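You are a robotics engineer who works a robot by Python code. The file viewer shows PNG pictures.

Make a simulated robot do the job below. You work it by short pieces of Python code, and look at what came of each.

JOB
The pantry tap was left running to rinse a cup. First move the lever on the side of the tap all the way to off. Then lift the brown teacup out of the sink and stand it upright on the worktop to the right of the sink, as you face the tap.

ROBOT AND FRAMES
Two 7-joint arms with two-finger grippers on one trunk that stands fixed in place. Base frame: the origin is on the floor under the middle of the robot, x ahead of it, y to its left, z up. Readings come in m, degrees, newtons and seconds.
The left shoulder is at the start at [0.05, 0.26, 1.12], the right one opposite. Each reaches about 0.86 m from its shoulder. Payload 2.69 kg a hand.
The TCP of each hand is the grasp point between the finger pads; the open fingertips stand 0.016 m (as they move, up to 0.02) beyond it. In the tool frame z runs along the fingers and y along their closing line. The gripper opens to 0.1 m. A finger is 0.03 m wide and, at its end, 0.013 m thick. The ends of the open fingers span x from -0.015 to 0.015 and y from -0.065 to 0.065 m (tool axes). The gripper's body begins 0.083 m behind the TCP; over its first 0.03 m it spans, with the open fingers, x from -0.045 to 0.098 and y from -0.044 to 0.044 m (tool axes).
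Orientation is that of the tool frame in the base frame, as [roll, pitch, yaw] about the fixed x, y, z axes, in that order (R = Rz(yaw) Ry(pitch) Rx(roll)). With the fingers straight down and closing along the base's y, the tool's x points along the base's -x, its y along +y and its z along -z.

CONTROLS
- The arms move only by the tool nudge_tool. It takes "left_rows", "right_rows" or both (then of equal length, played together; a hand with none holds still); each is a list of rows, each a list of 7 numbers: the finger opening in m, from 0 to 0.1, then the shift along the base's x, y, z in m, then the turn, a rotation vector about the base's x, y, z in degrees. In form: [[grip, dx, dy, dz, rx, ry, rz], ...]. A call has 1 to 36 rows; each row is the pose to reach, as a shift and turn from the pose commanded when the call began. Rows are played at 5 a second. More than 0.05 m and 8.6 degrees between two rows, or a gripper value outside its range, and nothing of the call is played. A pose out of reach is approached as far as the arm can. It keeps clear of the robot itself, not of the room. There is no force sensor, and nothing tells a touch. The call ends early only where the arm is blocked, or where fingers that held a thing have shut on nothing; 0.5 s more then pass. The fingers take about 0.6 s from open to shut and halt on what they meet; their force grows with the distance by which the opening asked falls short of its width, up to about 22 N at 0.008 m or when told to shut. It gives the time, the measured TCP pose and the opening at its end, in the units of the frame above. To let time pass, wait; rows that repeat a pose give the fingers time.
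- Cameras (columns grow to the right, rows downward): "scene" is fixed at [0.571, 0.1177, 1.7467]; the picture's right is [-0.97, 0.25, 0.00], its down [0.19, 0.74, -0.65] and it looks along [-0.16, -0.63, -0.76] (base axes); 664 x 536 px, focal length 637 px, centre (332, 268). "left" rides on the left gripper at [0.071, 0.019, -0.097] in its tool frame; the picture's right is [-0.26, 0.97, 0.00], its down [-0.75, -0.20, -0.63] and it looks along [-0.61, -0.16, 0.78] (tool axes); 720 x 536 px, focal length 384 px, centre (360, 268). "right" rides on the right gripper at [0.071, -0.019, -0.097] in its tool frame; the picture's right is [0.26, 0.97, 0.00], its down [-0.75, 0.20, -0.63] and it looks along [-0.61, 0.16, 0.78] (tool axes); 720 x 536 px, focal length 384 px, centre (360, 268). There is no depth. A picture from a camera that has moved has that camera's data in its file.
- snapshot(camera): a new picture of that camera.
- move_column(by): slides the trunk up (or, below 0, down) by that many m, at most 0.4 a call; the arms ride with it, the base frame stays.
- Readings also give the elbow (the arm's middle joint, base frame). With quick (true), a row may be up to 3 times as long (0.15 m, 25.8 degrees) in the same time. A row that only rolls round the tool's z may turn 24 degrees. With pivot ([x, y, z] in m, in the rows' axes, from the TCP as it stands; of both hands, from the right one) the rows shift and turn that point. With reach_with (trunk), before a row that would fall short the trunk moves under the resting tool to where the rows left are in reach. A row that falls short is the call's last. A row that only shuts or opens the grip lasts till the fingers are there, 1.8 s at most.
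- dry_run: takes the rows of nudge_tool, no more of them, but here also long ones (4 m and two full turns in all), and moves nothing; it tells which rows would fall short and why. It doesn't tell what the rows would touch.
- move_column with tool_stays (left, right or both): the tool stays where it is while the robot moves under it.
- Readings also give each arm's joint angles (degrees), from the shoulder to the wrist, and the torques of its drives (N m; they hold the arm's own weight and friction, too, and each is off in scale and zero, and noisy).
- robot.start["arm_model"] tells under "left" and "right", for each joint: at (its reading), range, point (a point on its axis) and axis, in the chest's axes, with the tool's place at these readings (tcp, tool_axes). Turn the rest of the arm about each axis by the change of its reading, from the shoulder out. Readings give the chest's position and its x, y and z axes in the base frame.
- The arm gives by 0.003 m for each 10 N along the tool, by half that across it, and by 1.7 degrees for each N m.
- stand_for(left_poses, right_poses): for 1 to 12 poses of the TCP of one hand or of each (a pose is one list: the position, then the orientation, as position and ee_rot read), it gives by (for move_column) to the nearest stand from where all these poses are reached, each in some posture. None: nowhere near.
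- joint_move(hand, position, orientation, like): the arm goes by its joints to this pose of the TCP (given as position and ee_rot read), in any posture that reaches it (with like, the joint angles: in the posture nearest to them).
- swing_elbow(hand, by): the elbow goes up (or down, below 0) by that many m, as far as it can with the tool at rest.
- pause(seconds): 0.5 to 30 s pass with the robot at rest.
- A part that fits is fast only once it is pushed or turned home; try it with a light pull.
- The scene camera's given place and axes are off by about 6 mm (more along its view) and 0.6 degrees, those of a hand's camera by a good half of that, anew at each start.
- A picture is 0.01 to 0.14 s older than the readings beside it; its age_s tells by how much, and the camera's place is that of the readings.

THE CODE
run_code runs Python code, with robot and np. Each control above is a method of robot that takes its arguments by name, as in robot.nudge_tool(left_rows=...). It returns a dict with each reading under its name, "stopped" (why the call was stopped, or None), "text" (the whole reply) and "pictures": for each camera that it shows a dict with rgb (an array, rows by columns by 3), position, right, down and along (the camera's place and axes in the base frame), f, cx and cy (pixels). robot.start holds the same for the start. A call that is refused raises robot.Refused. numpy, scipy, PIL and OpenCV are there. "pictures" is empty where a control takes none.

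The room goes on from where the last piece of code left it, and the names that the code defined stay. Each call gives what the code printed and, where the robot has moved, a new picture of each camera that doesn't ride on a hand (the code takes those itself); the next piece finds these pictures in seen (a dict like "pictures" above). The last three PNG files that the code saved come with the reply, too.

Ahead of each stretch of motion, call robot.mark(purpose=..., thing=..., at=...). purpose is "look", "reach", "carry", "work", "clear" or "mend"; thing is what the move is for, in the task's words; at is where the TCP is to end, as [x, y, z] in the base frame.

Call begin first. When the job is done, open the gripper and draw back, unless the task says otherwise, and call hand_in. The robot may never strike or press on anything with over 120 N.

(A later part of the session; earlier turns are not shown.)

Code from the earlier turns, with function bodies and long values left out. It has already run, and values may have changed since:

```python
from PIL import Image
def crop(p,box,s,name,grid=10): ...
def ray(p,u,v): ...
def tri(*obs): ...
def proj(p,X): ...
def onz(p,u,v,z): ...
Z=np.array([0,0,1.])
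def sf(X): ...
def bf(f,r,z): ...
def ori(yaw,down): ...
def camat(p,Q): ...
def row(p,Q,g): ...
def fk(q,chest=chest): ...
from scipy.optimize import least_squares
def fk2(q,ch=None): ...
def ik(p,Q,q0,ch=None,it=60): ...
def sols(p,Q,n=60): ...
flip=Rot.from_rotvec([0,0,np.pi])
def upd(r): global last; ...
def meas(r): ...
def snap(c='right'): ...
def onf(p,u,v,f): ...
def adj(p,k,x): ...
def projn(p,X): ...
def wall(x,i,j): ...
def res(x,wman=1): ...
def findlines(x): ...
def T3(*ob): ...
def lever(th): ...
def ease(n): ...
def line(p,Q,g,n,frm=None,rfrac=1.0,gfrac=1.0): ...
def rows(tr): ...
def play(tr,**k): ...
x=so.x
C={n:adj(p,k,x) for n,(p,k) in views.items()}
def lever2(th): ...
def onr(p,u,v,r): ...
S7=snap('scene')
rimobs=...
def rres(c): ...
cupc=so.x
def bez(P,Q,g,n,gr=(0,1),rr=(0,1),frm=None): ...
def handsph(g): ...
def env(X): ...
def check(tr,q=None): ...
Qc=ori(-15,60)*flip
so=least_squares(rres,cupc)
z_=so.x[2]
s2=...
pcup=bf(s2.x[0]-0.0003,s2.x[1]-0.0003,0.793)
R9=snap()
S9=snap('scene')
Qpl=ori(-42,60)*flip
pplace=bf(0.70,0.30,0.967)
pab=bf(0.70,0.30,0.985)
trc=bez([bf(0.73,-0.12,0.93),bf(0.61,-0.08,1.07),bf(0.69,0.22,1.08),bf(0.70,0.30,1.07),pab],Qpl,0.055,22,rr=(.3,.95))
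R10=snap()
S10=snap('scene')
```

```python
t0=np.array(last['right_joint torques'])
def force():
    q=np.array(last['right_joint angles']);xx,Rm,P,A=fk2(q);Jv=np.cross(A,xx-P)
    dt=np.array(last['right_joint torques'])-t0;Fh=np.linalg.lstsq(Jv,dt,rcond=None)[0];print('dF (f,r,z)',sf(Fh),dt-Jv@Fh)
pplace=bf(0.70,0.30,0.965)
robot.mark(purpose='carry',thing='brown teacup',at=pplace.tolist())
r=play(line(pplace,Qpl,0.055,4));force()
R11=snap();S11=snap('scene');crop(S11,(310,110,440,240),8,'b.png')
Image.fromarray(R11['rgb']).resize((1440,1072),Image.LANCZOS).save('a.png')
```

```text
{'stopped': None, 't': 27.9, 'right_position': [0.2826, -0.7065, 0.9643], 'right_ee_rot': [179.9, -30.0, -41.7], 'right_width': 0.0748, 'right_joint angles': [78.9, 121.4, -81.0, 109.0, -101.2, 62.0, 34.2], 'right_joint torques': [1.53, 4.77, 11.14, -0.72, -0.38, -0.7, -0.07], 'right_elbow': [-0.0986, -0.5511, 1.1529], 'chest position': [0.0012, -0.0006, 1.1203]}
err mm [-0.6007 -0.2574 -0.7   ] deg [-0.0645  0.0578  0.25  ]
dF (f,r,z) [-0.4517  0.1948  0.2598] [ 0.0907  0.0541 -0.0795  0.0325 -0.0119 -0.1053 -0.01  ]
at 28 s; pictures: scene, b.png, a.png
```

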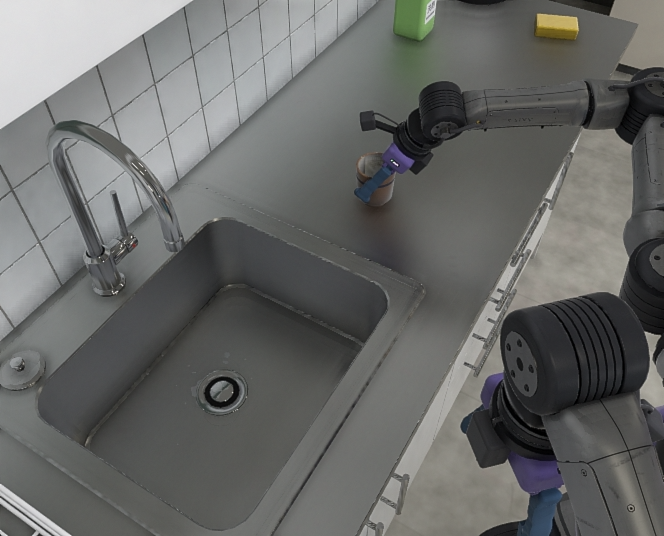

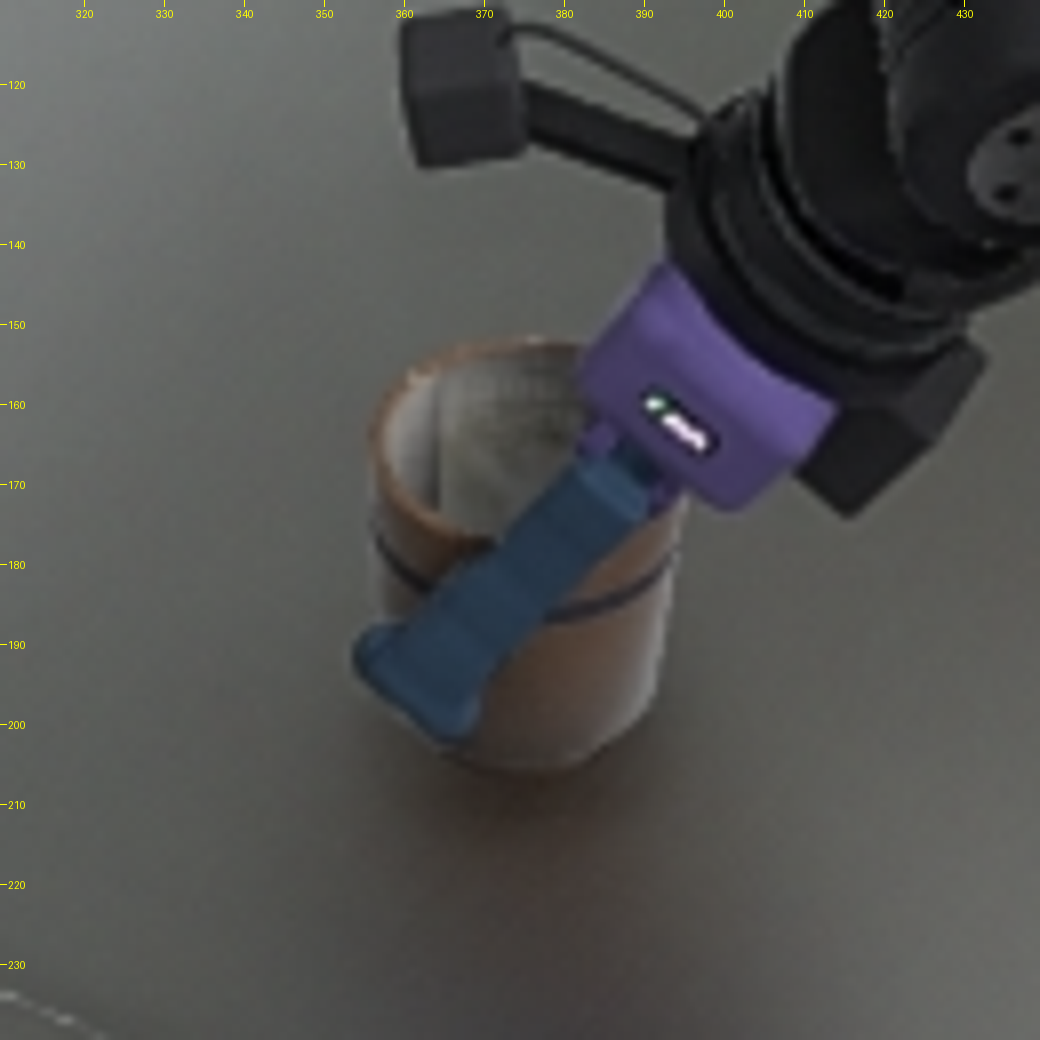

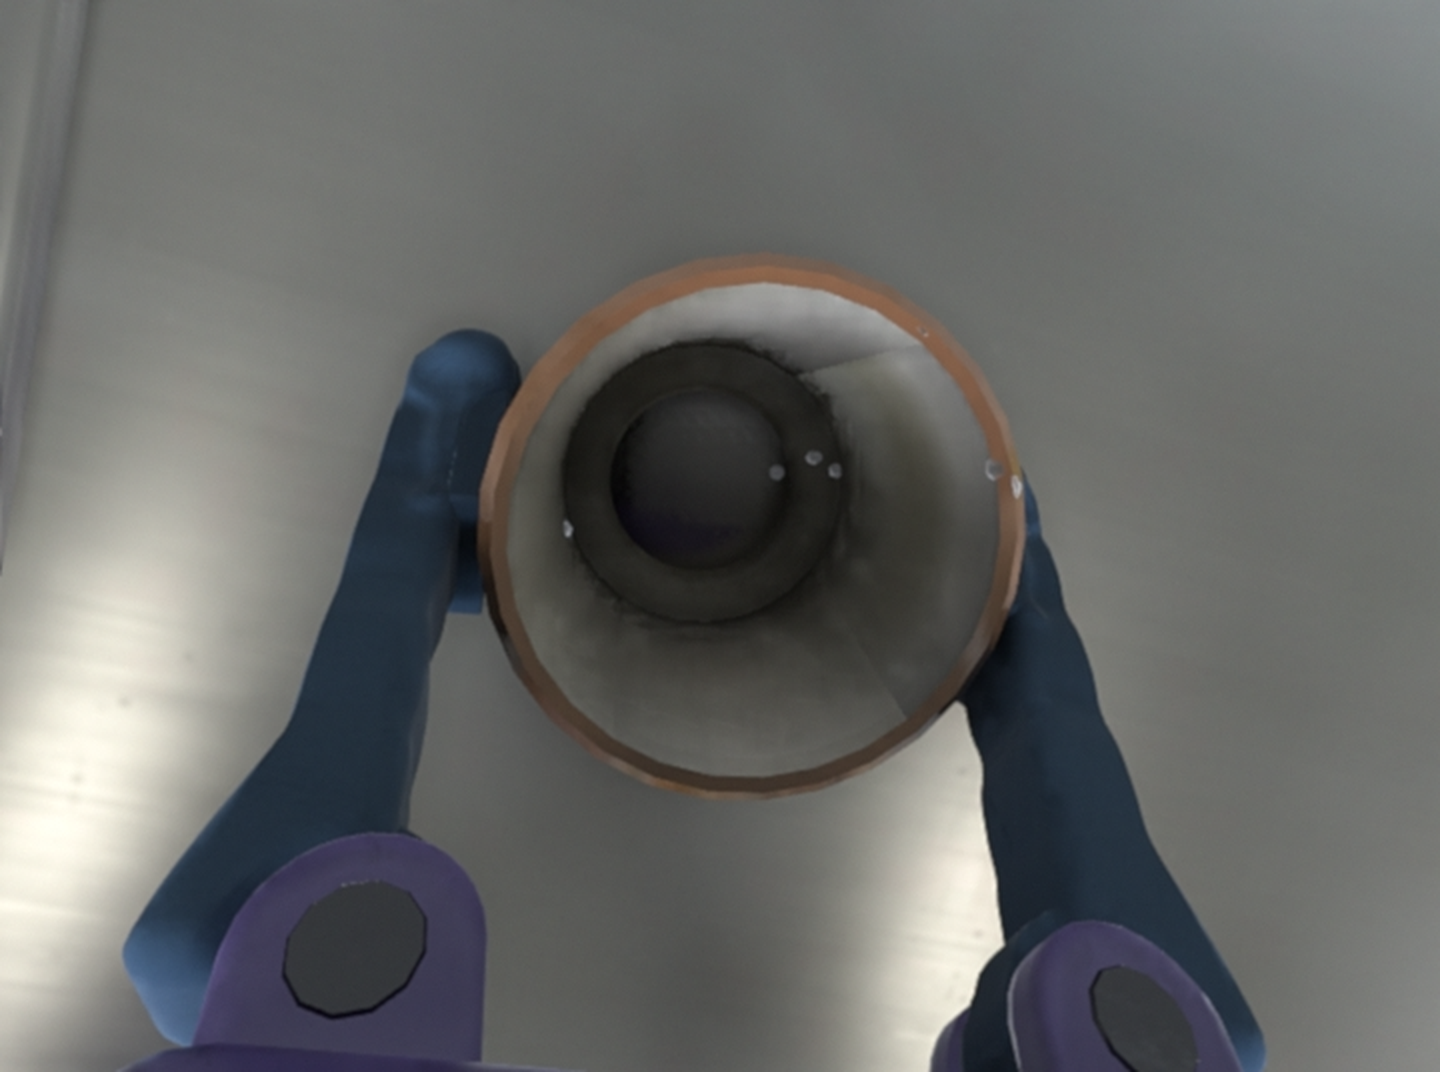

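```python
pplace=bf(0.70,0.30,0.960)
robot.mark(purpose='carry',thing='brown teacup',at=pplace.tolist())
r=play(line(pplace,Qpl,0.055,2));force()
R12=snap();S12=snap('scene');crop(S12,(310,110,440,240),8,'b.png')
Image.fromarray(R12['rgb']).resize((1440,1072),Image.LANCZOS).save('a.png')
```

```text
{'stopped': None, 't': 28.5, 'right_position': [0.283, -0.7075, 0.9635], 'right_ee_rot': [179.9, -30.3, -41.9], 'right_width': 0.0748, 'right_joint angles': [78.8, 121.4, -81.3, 108.9, -101.3, 61.6, 34.3], 'right_joint torques': [0.11, 3.21, 7.1, -0.62, 0.02, -0.16, -0.09], 'right_elbow': [-0.1016, -0.5487, 1.1534], 'chest position': [0.0001, 0.0011, 1.1206]}
err mm [0.3893 0.1668 3.5   ] deg [-0.2649 -0.1653  0.0498]
dF (f,r,z) [ 2.3183 -0.4829 -9.7944] [ 0.6287  0.0559 -0.341  -0.0316  0.0405  0.0548 -0.0303]
at 29 s; pictures: scene, b.png, a.png
```

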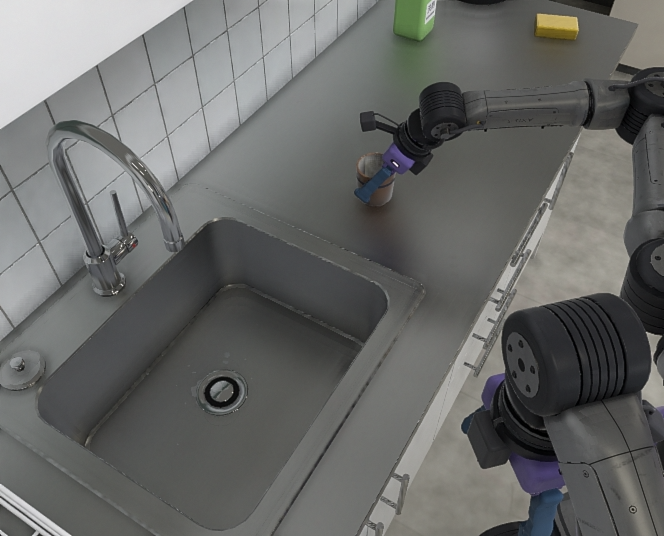

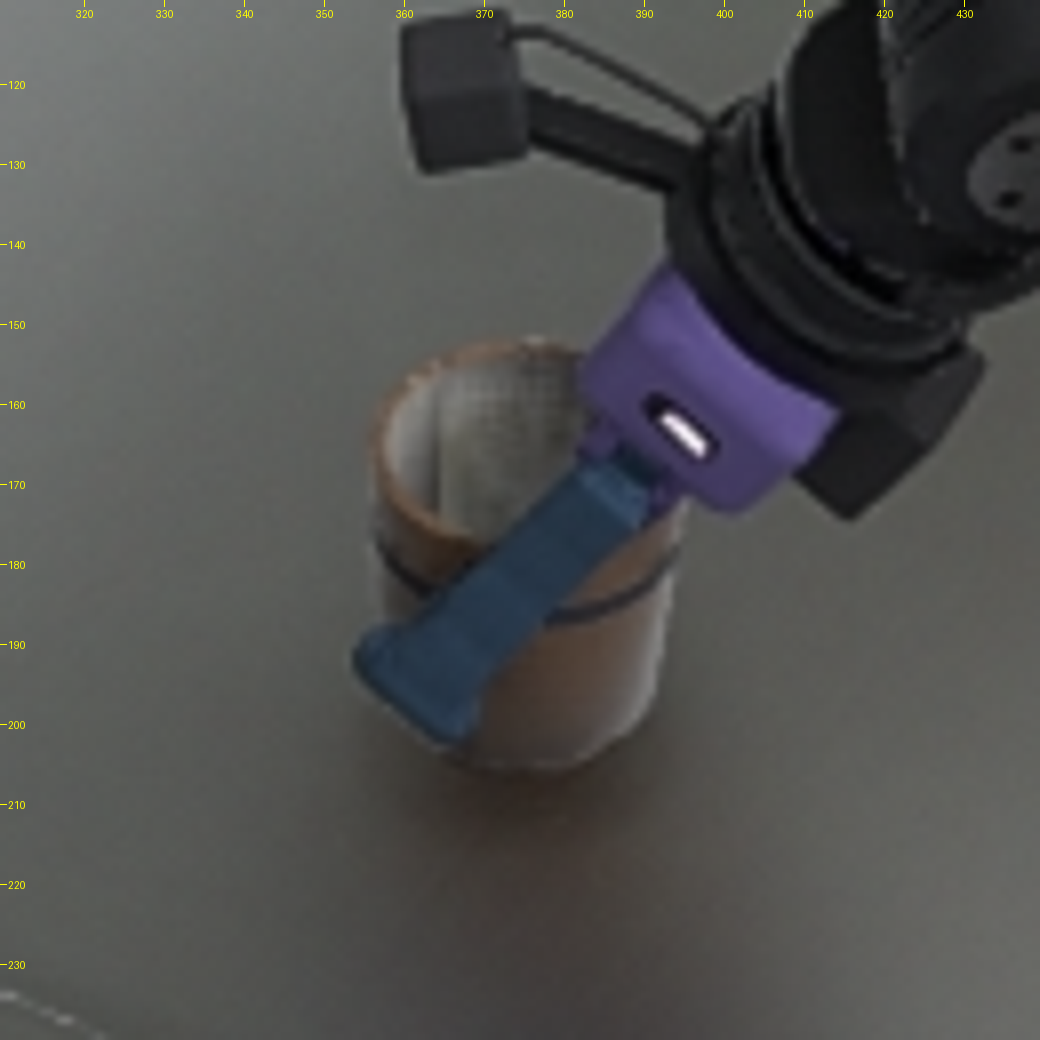

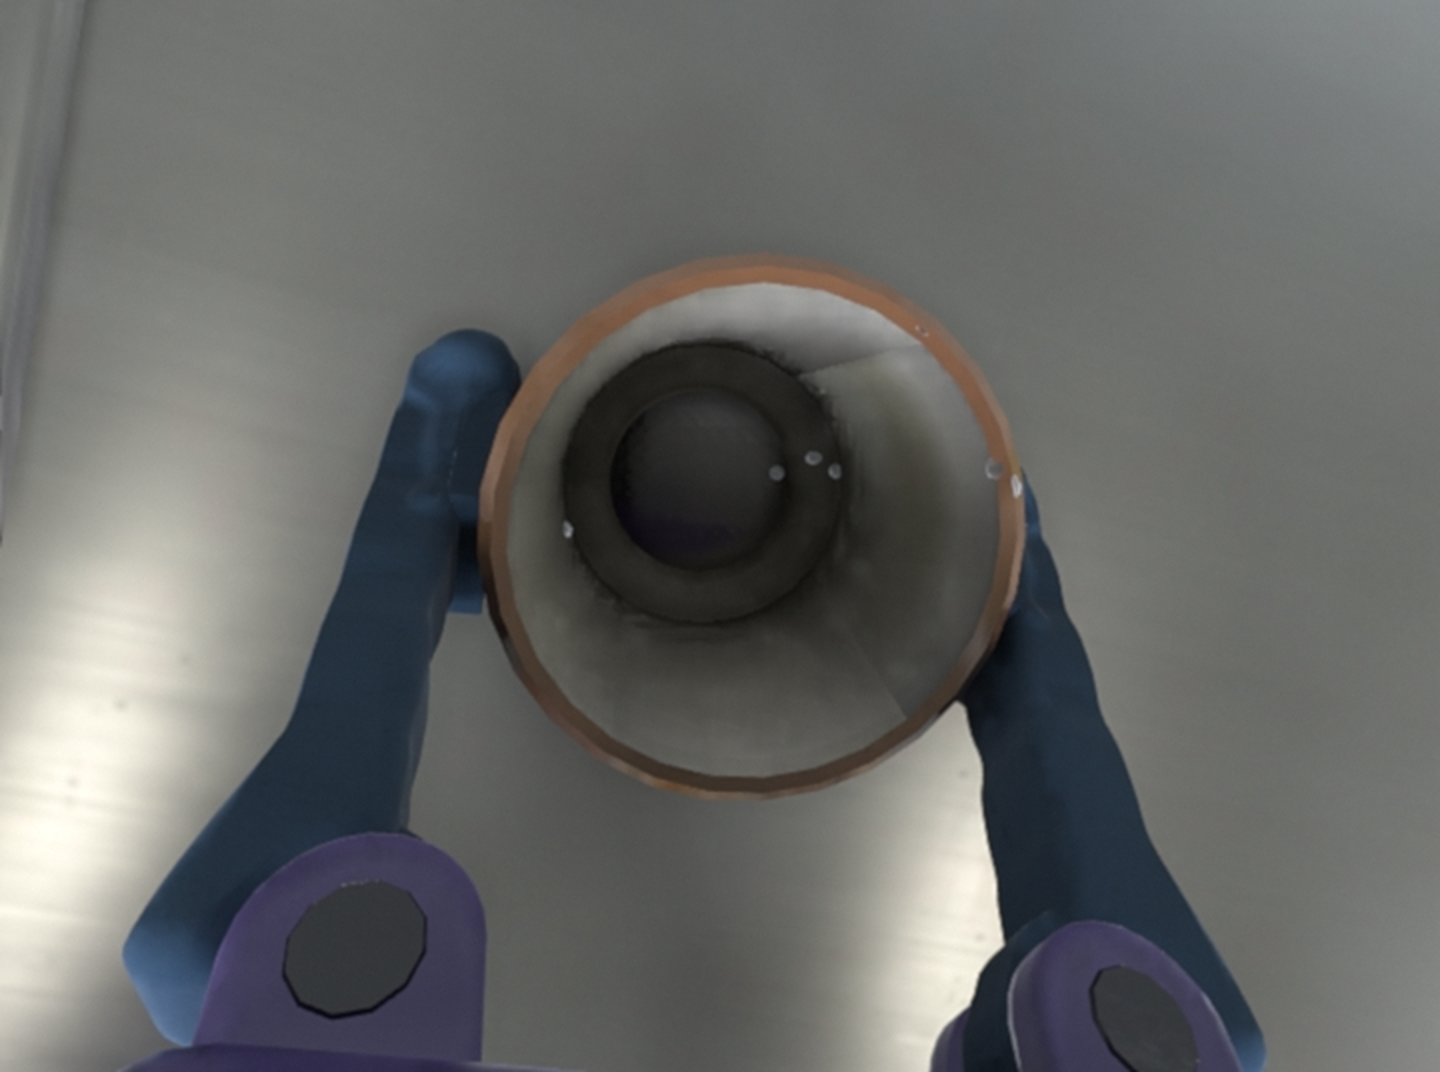

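```python
pend=pplace-0.16*Qpl.apply([0,0,1])+0.02*Z
a=(pplace,Qpl,0.1)
trr=[a]+line(pend,Qpl,0.1,8,frm=a)
t=robot.dry_run(right_rows=rows(trr))['text'];print(t)
if t.startswith('every row'):
    robot.mark(purpose='clear',thing='brown teacup',at=pend.tolist())
    r=play(trr)
    R13=snap();S13=snap('scene');crop(S13,(60,110,440,320),3,'b.png',20)
    Image.fromarray(R13['rgb']).save('a.png')
    a=np.concatenate([np.array(Image.fromarray(p['rgb']).crop((100,180,140,255)).resize((480,900),Image.BICUBIC)) for p in [S7,S13]],1);Image.fromarray(a).save('c.png')
```

```text
every row is in reach
{'stopped': None, 't': 31.2, 'right_position': [0.2233, -0.6527, 1.1174], 'right_ee_rot': [179.9, -30.2, -41.9], 'right_width': 0.0996, 'right_joint angles': [80.4, 128.7, -53.1, 115.3, -87.3, 87.9, 31.3], 'right_joint torques': [-0.73, 3.11, 8.83, -2.01, -0.34, -0.51, -0.04], 'right_elbow': [-0.1375, -0.5293, 1.1657], 'chest position': [0.0011, 0.001, 1.1197]}
err mm [-0.6841 -0.5552 -1.1641] deg [-0.198  -0.0909  0.0498]
at 31 s; pictures: scene, b.png, a.png, c.png
```

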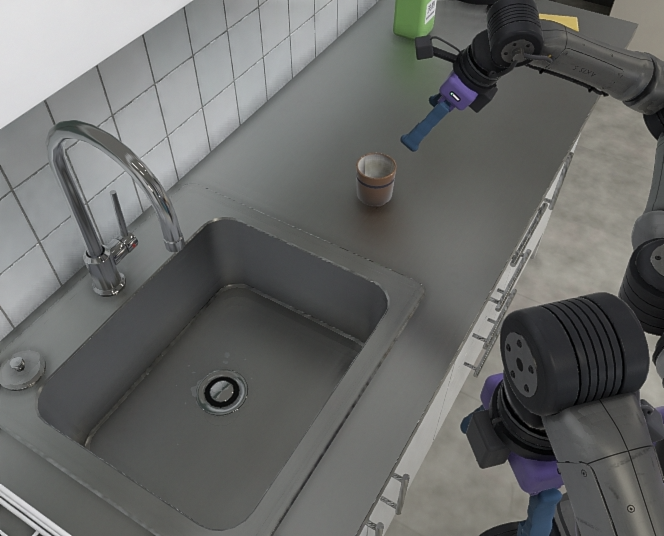

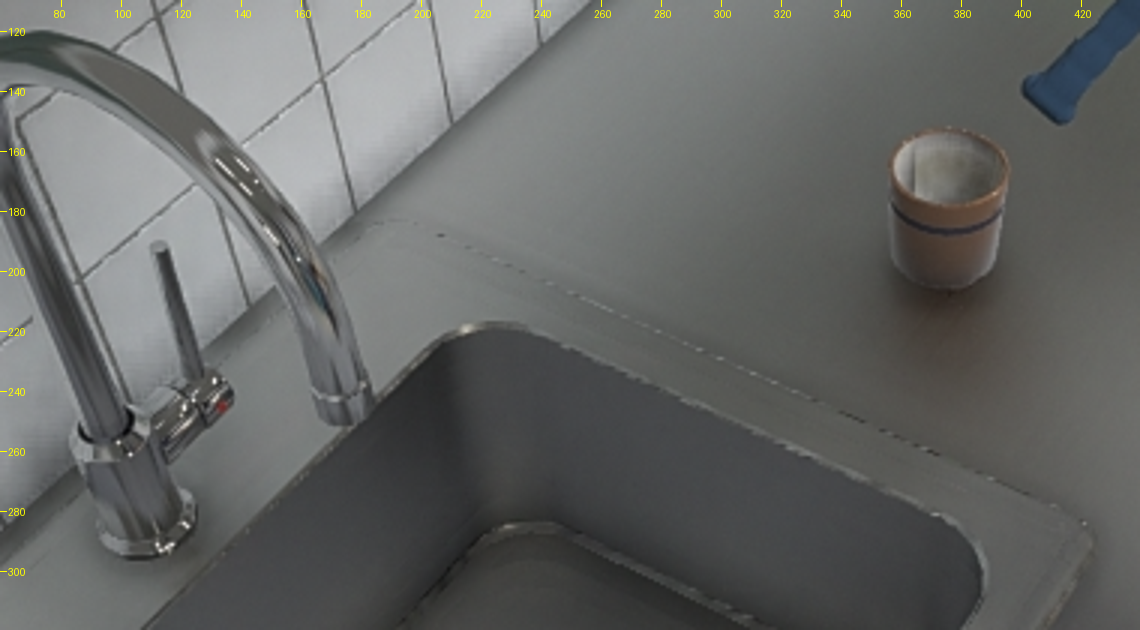

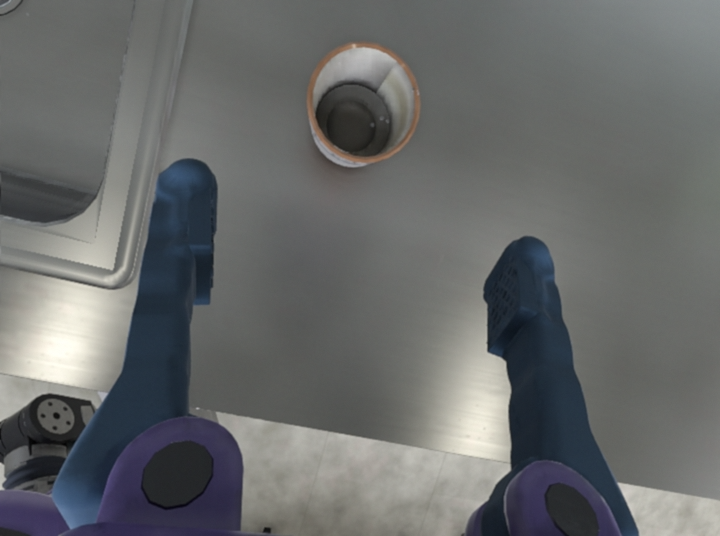

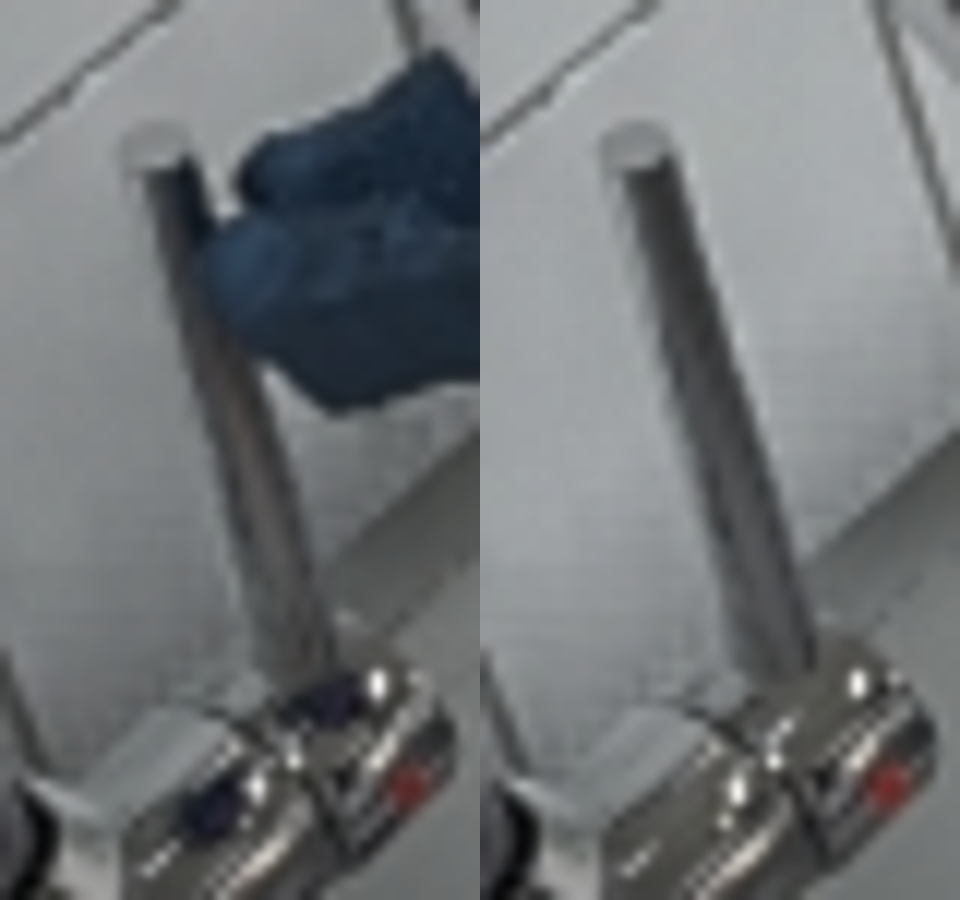

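Request:
hand_in()

```text
Handed in.
```

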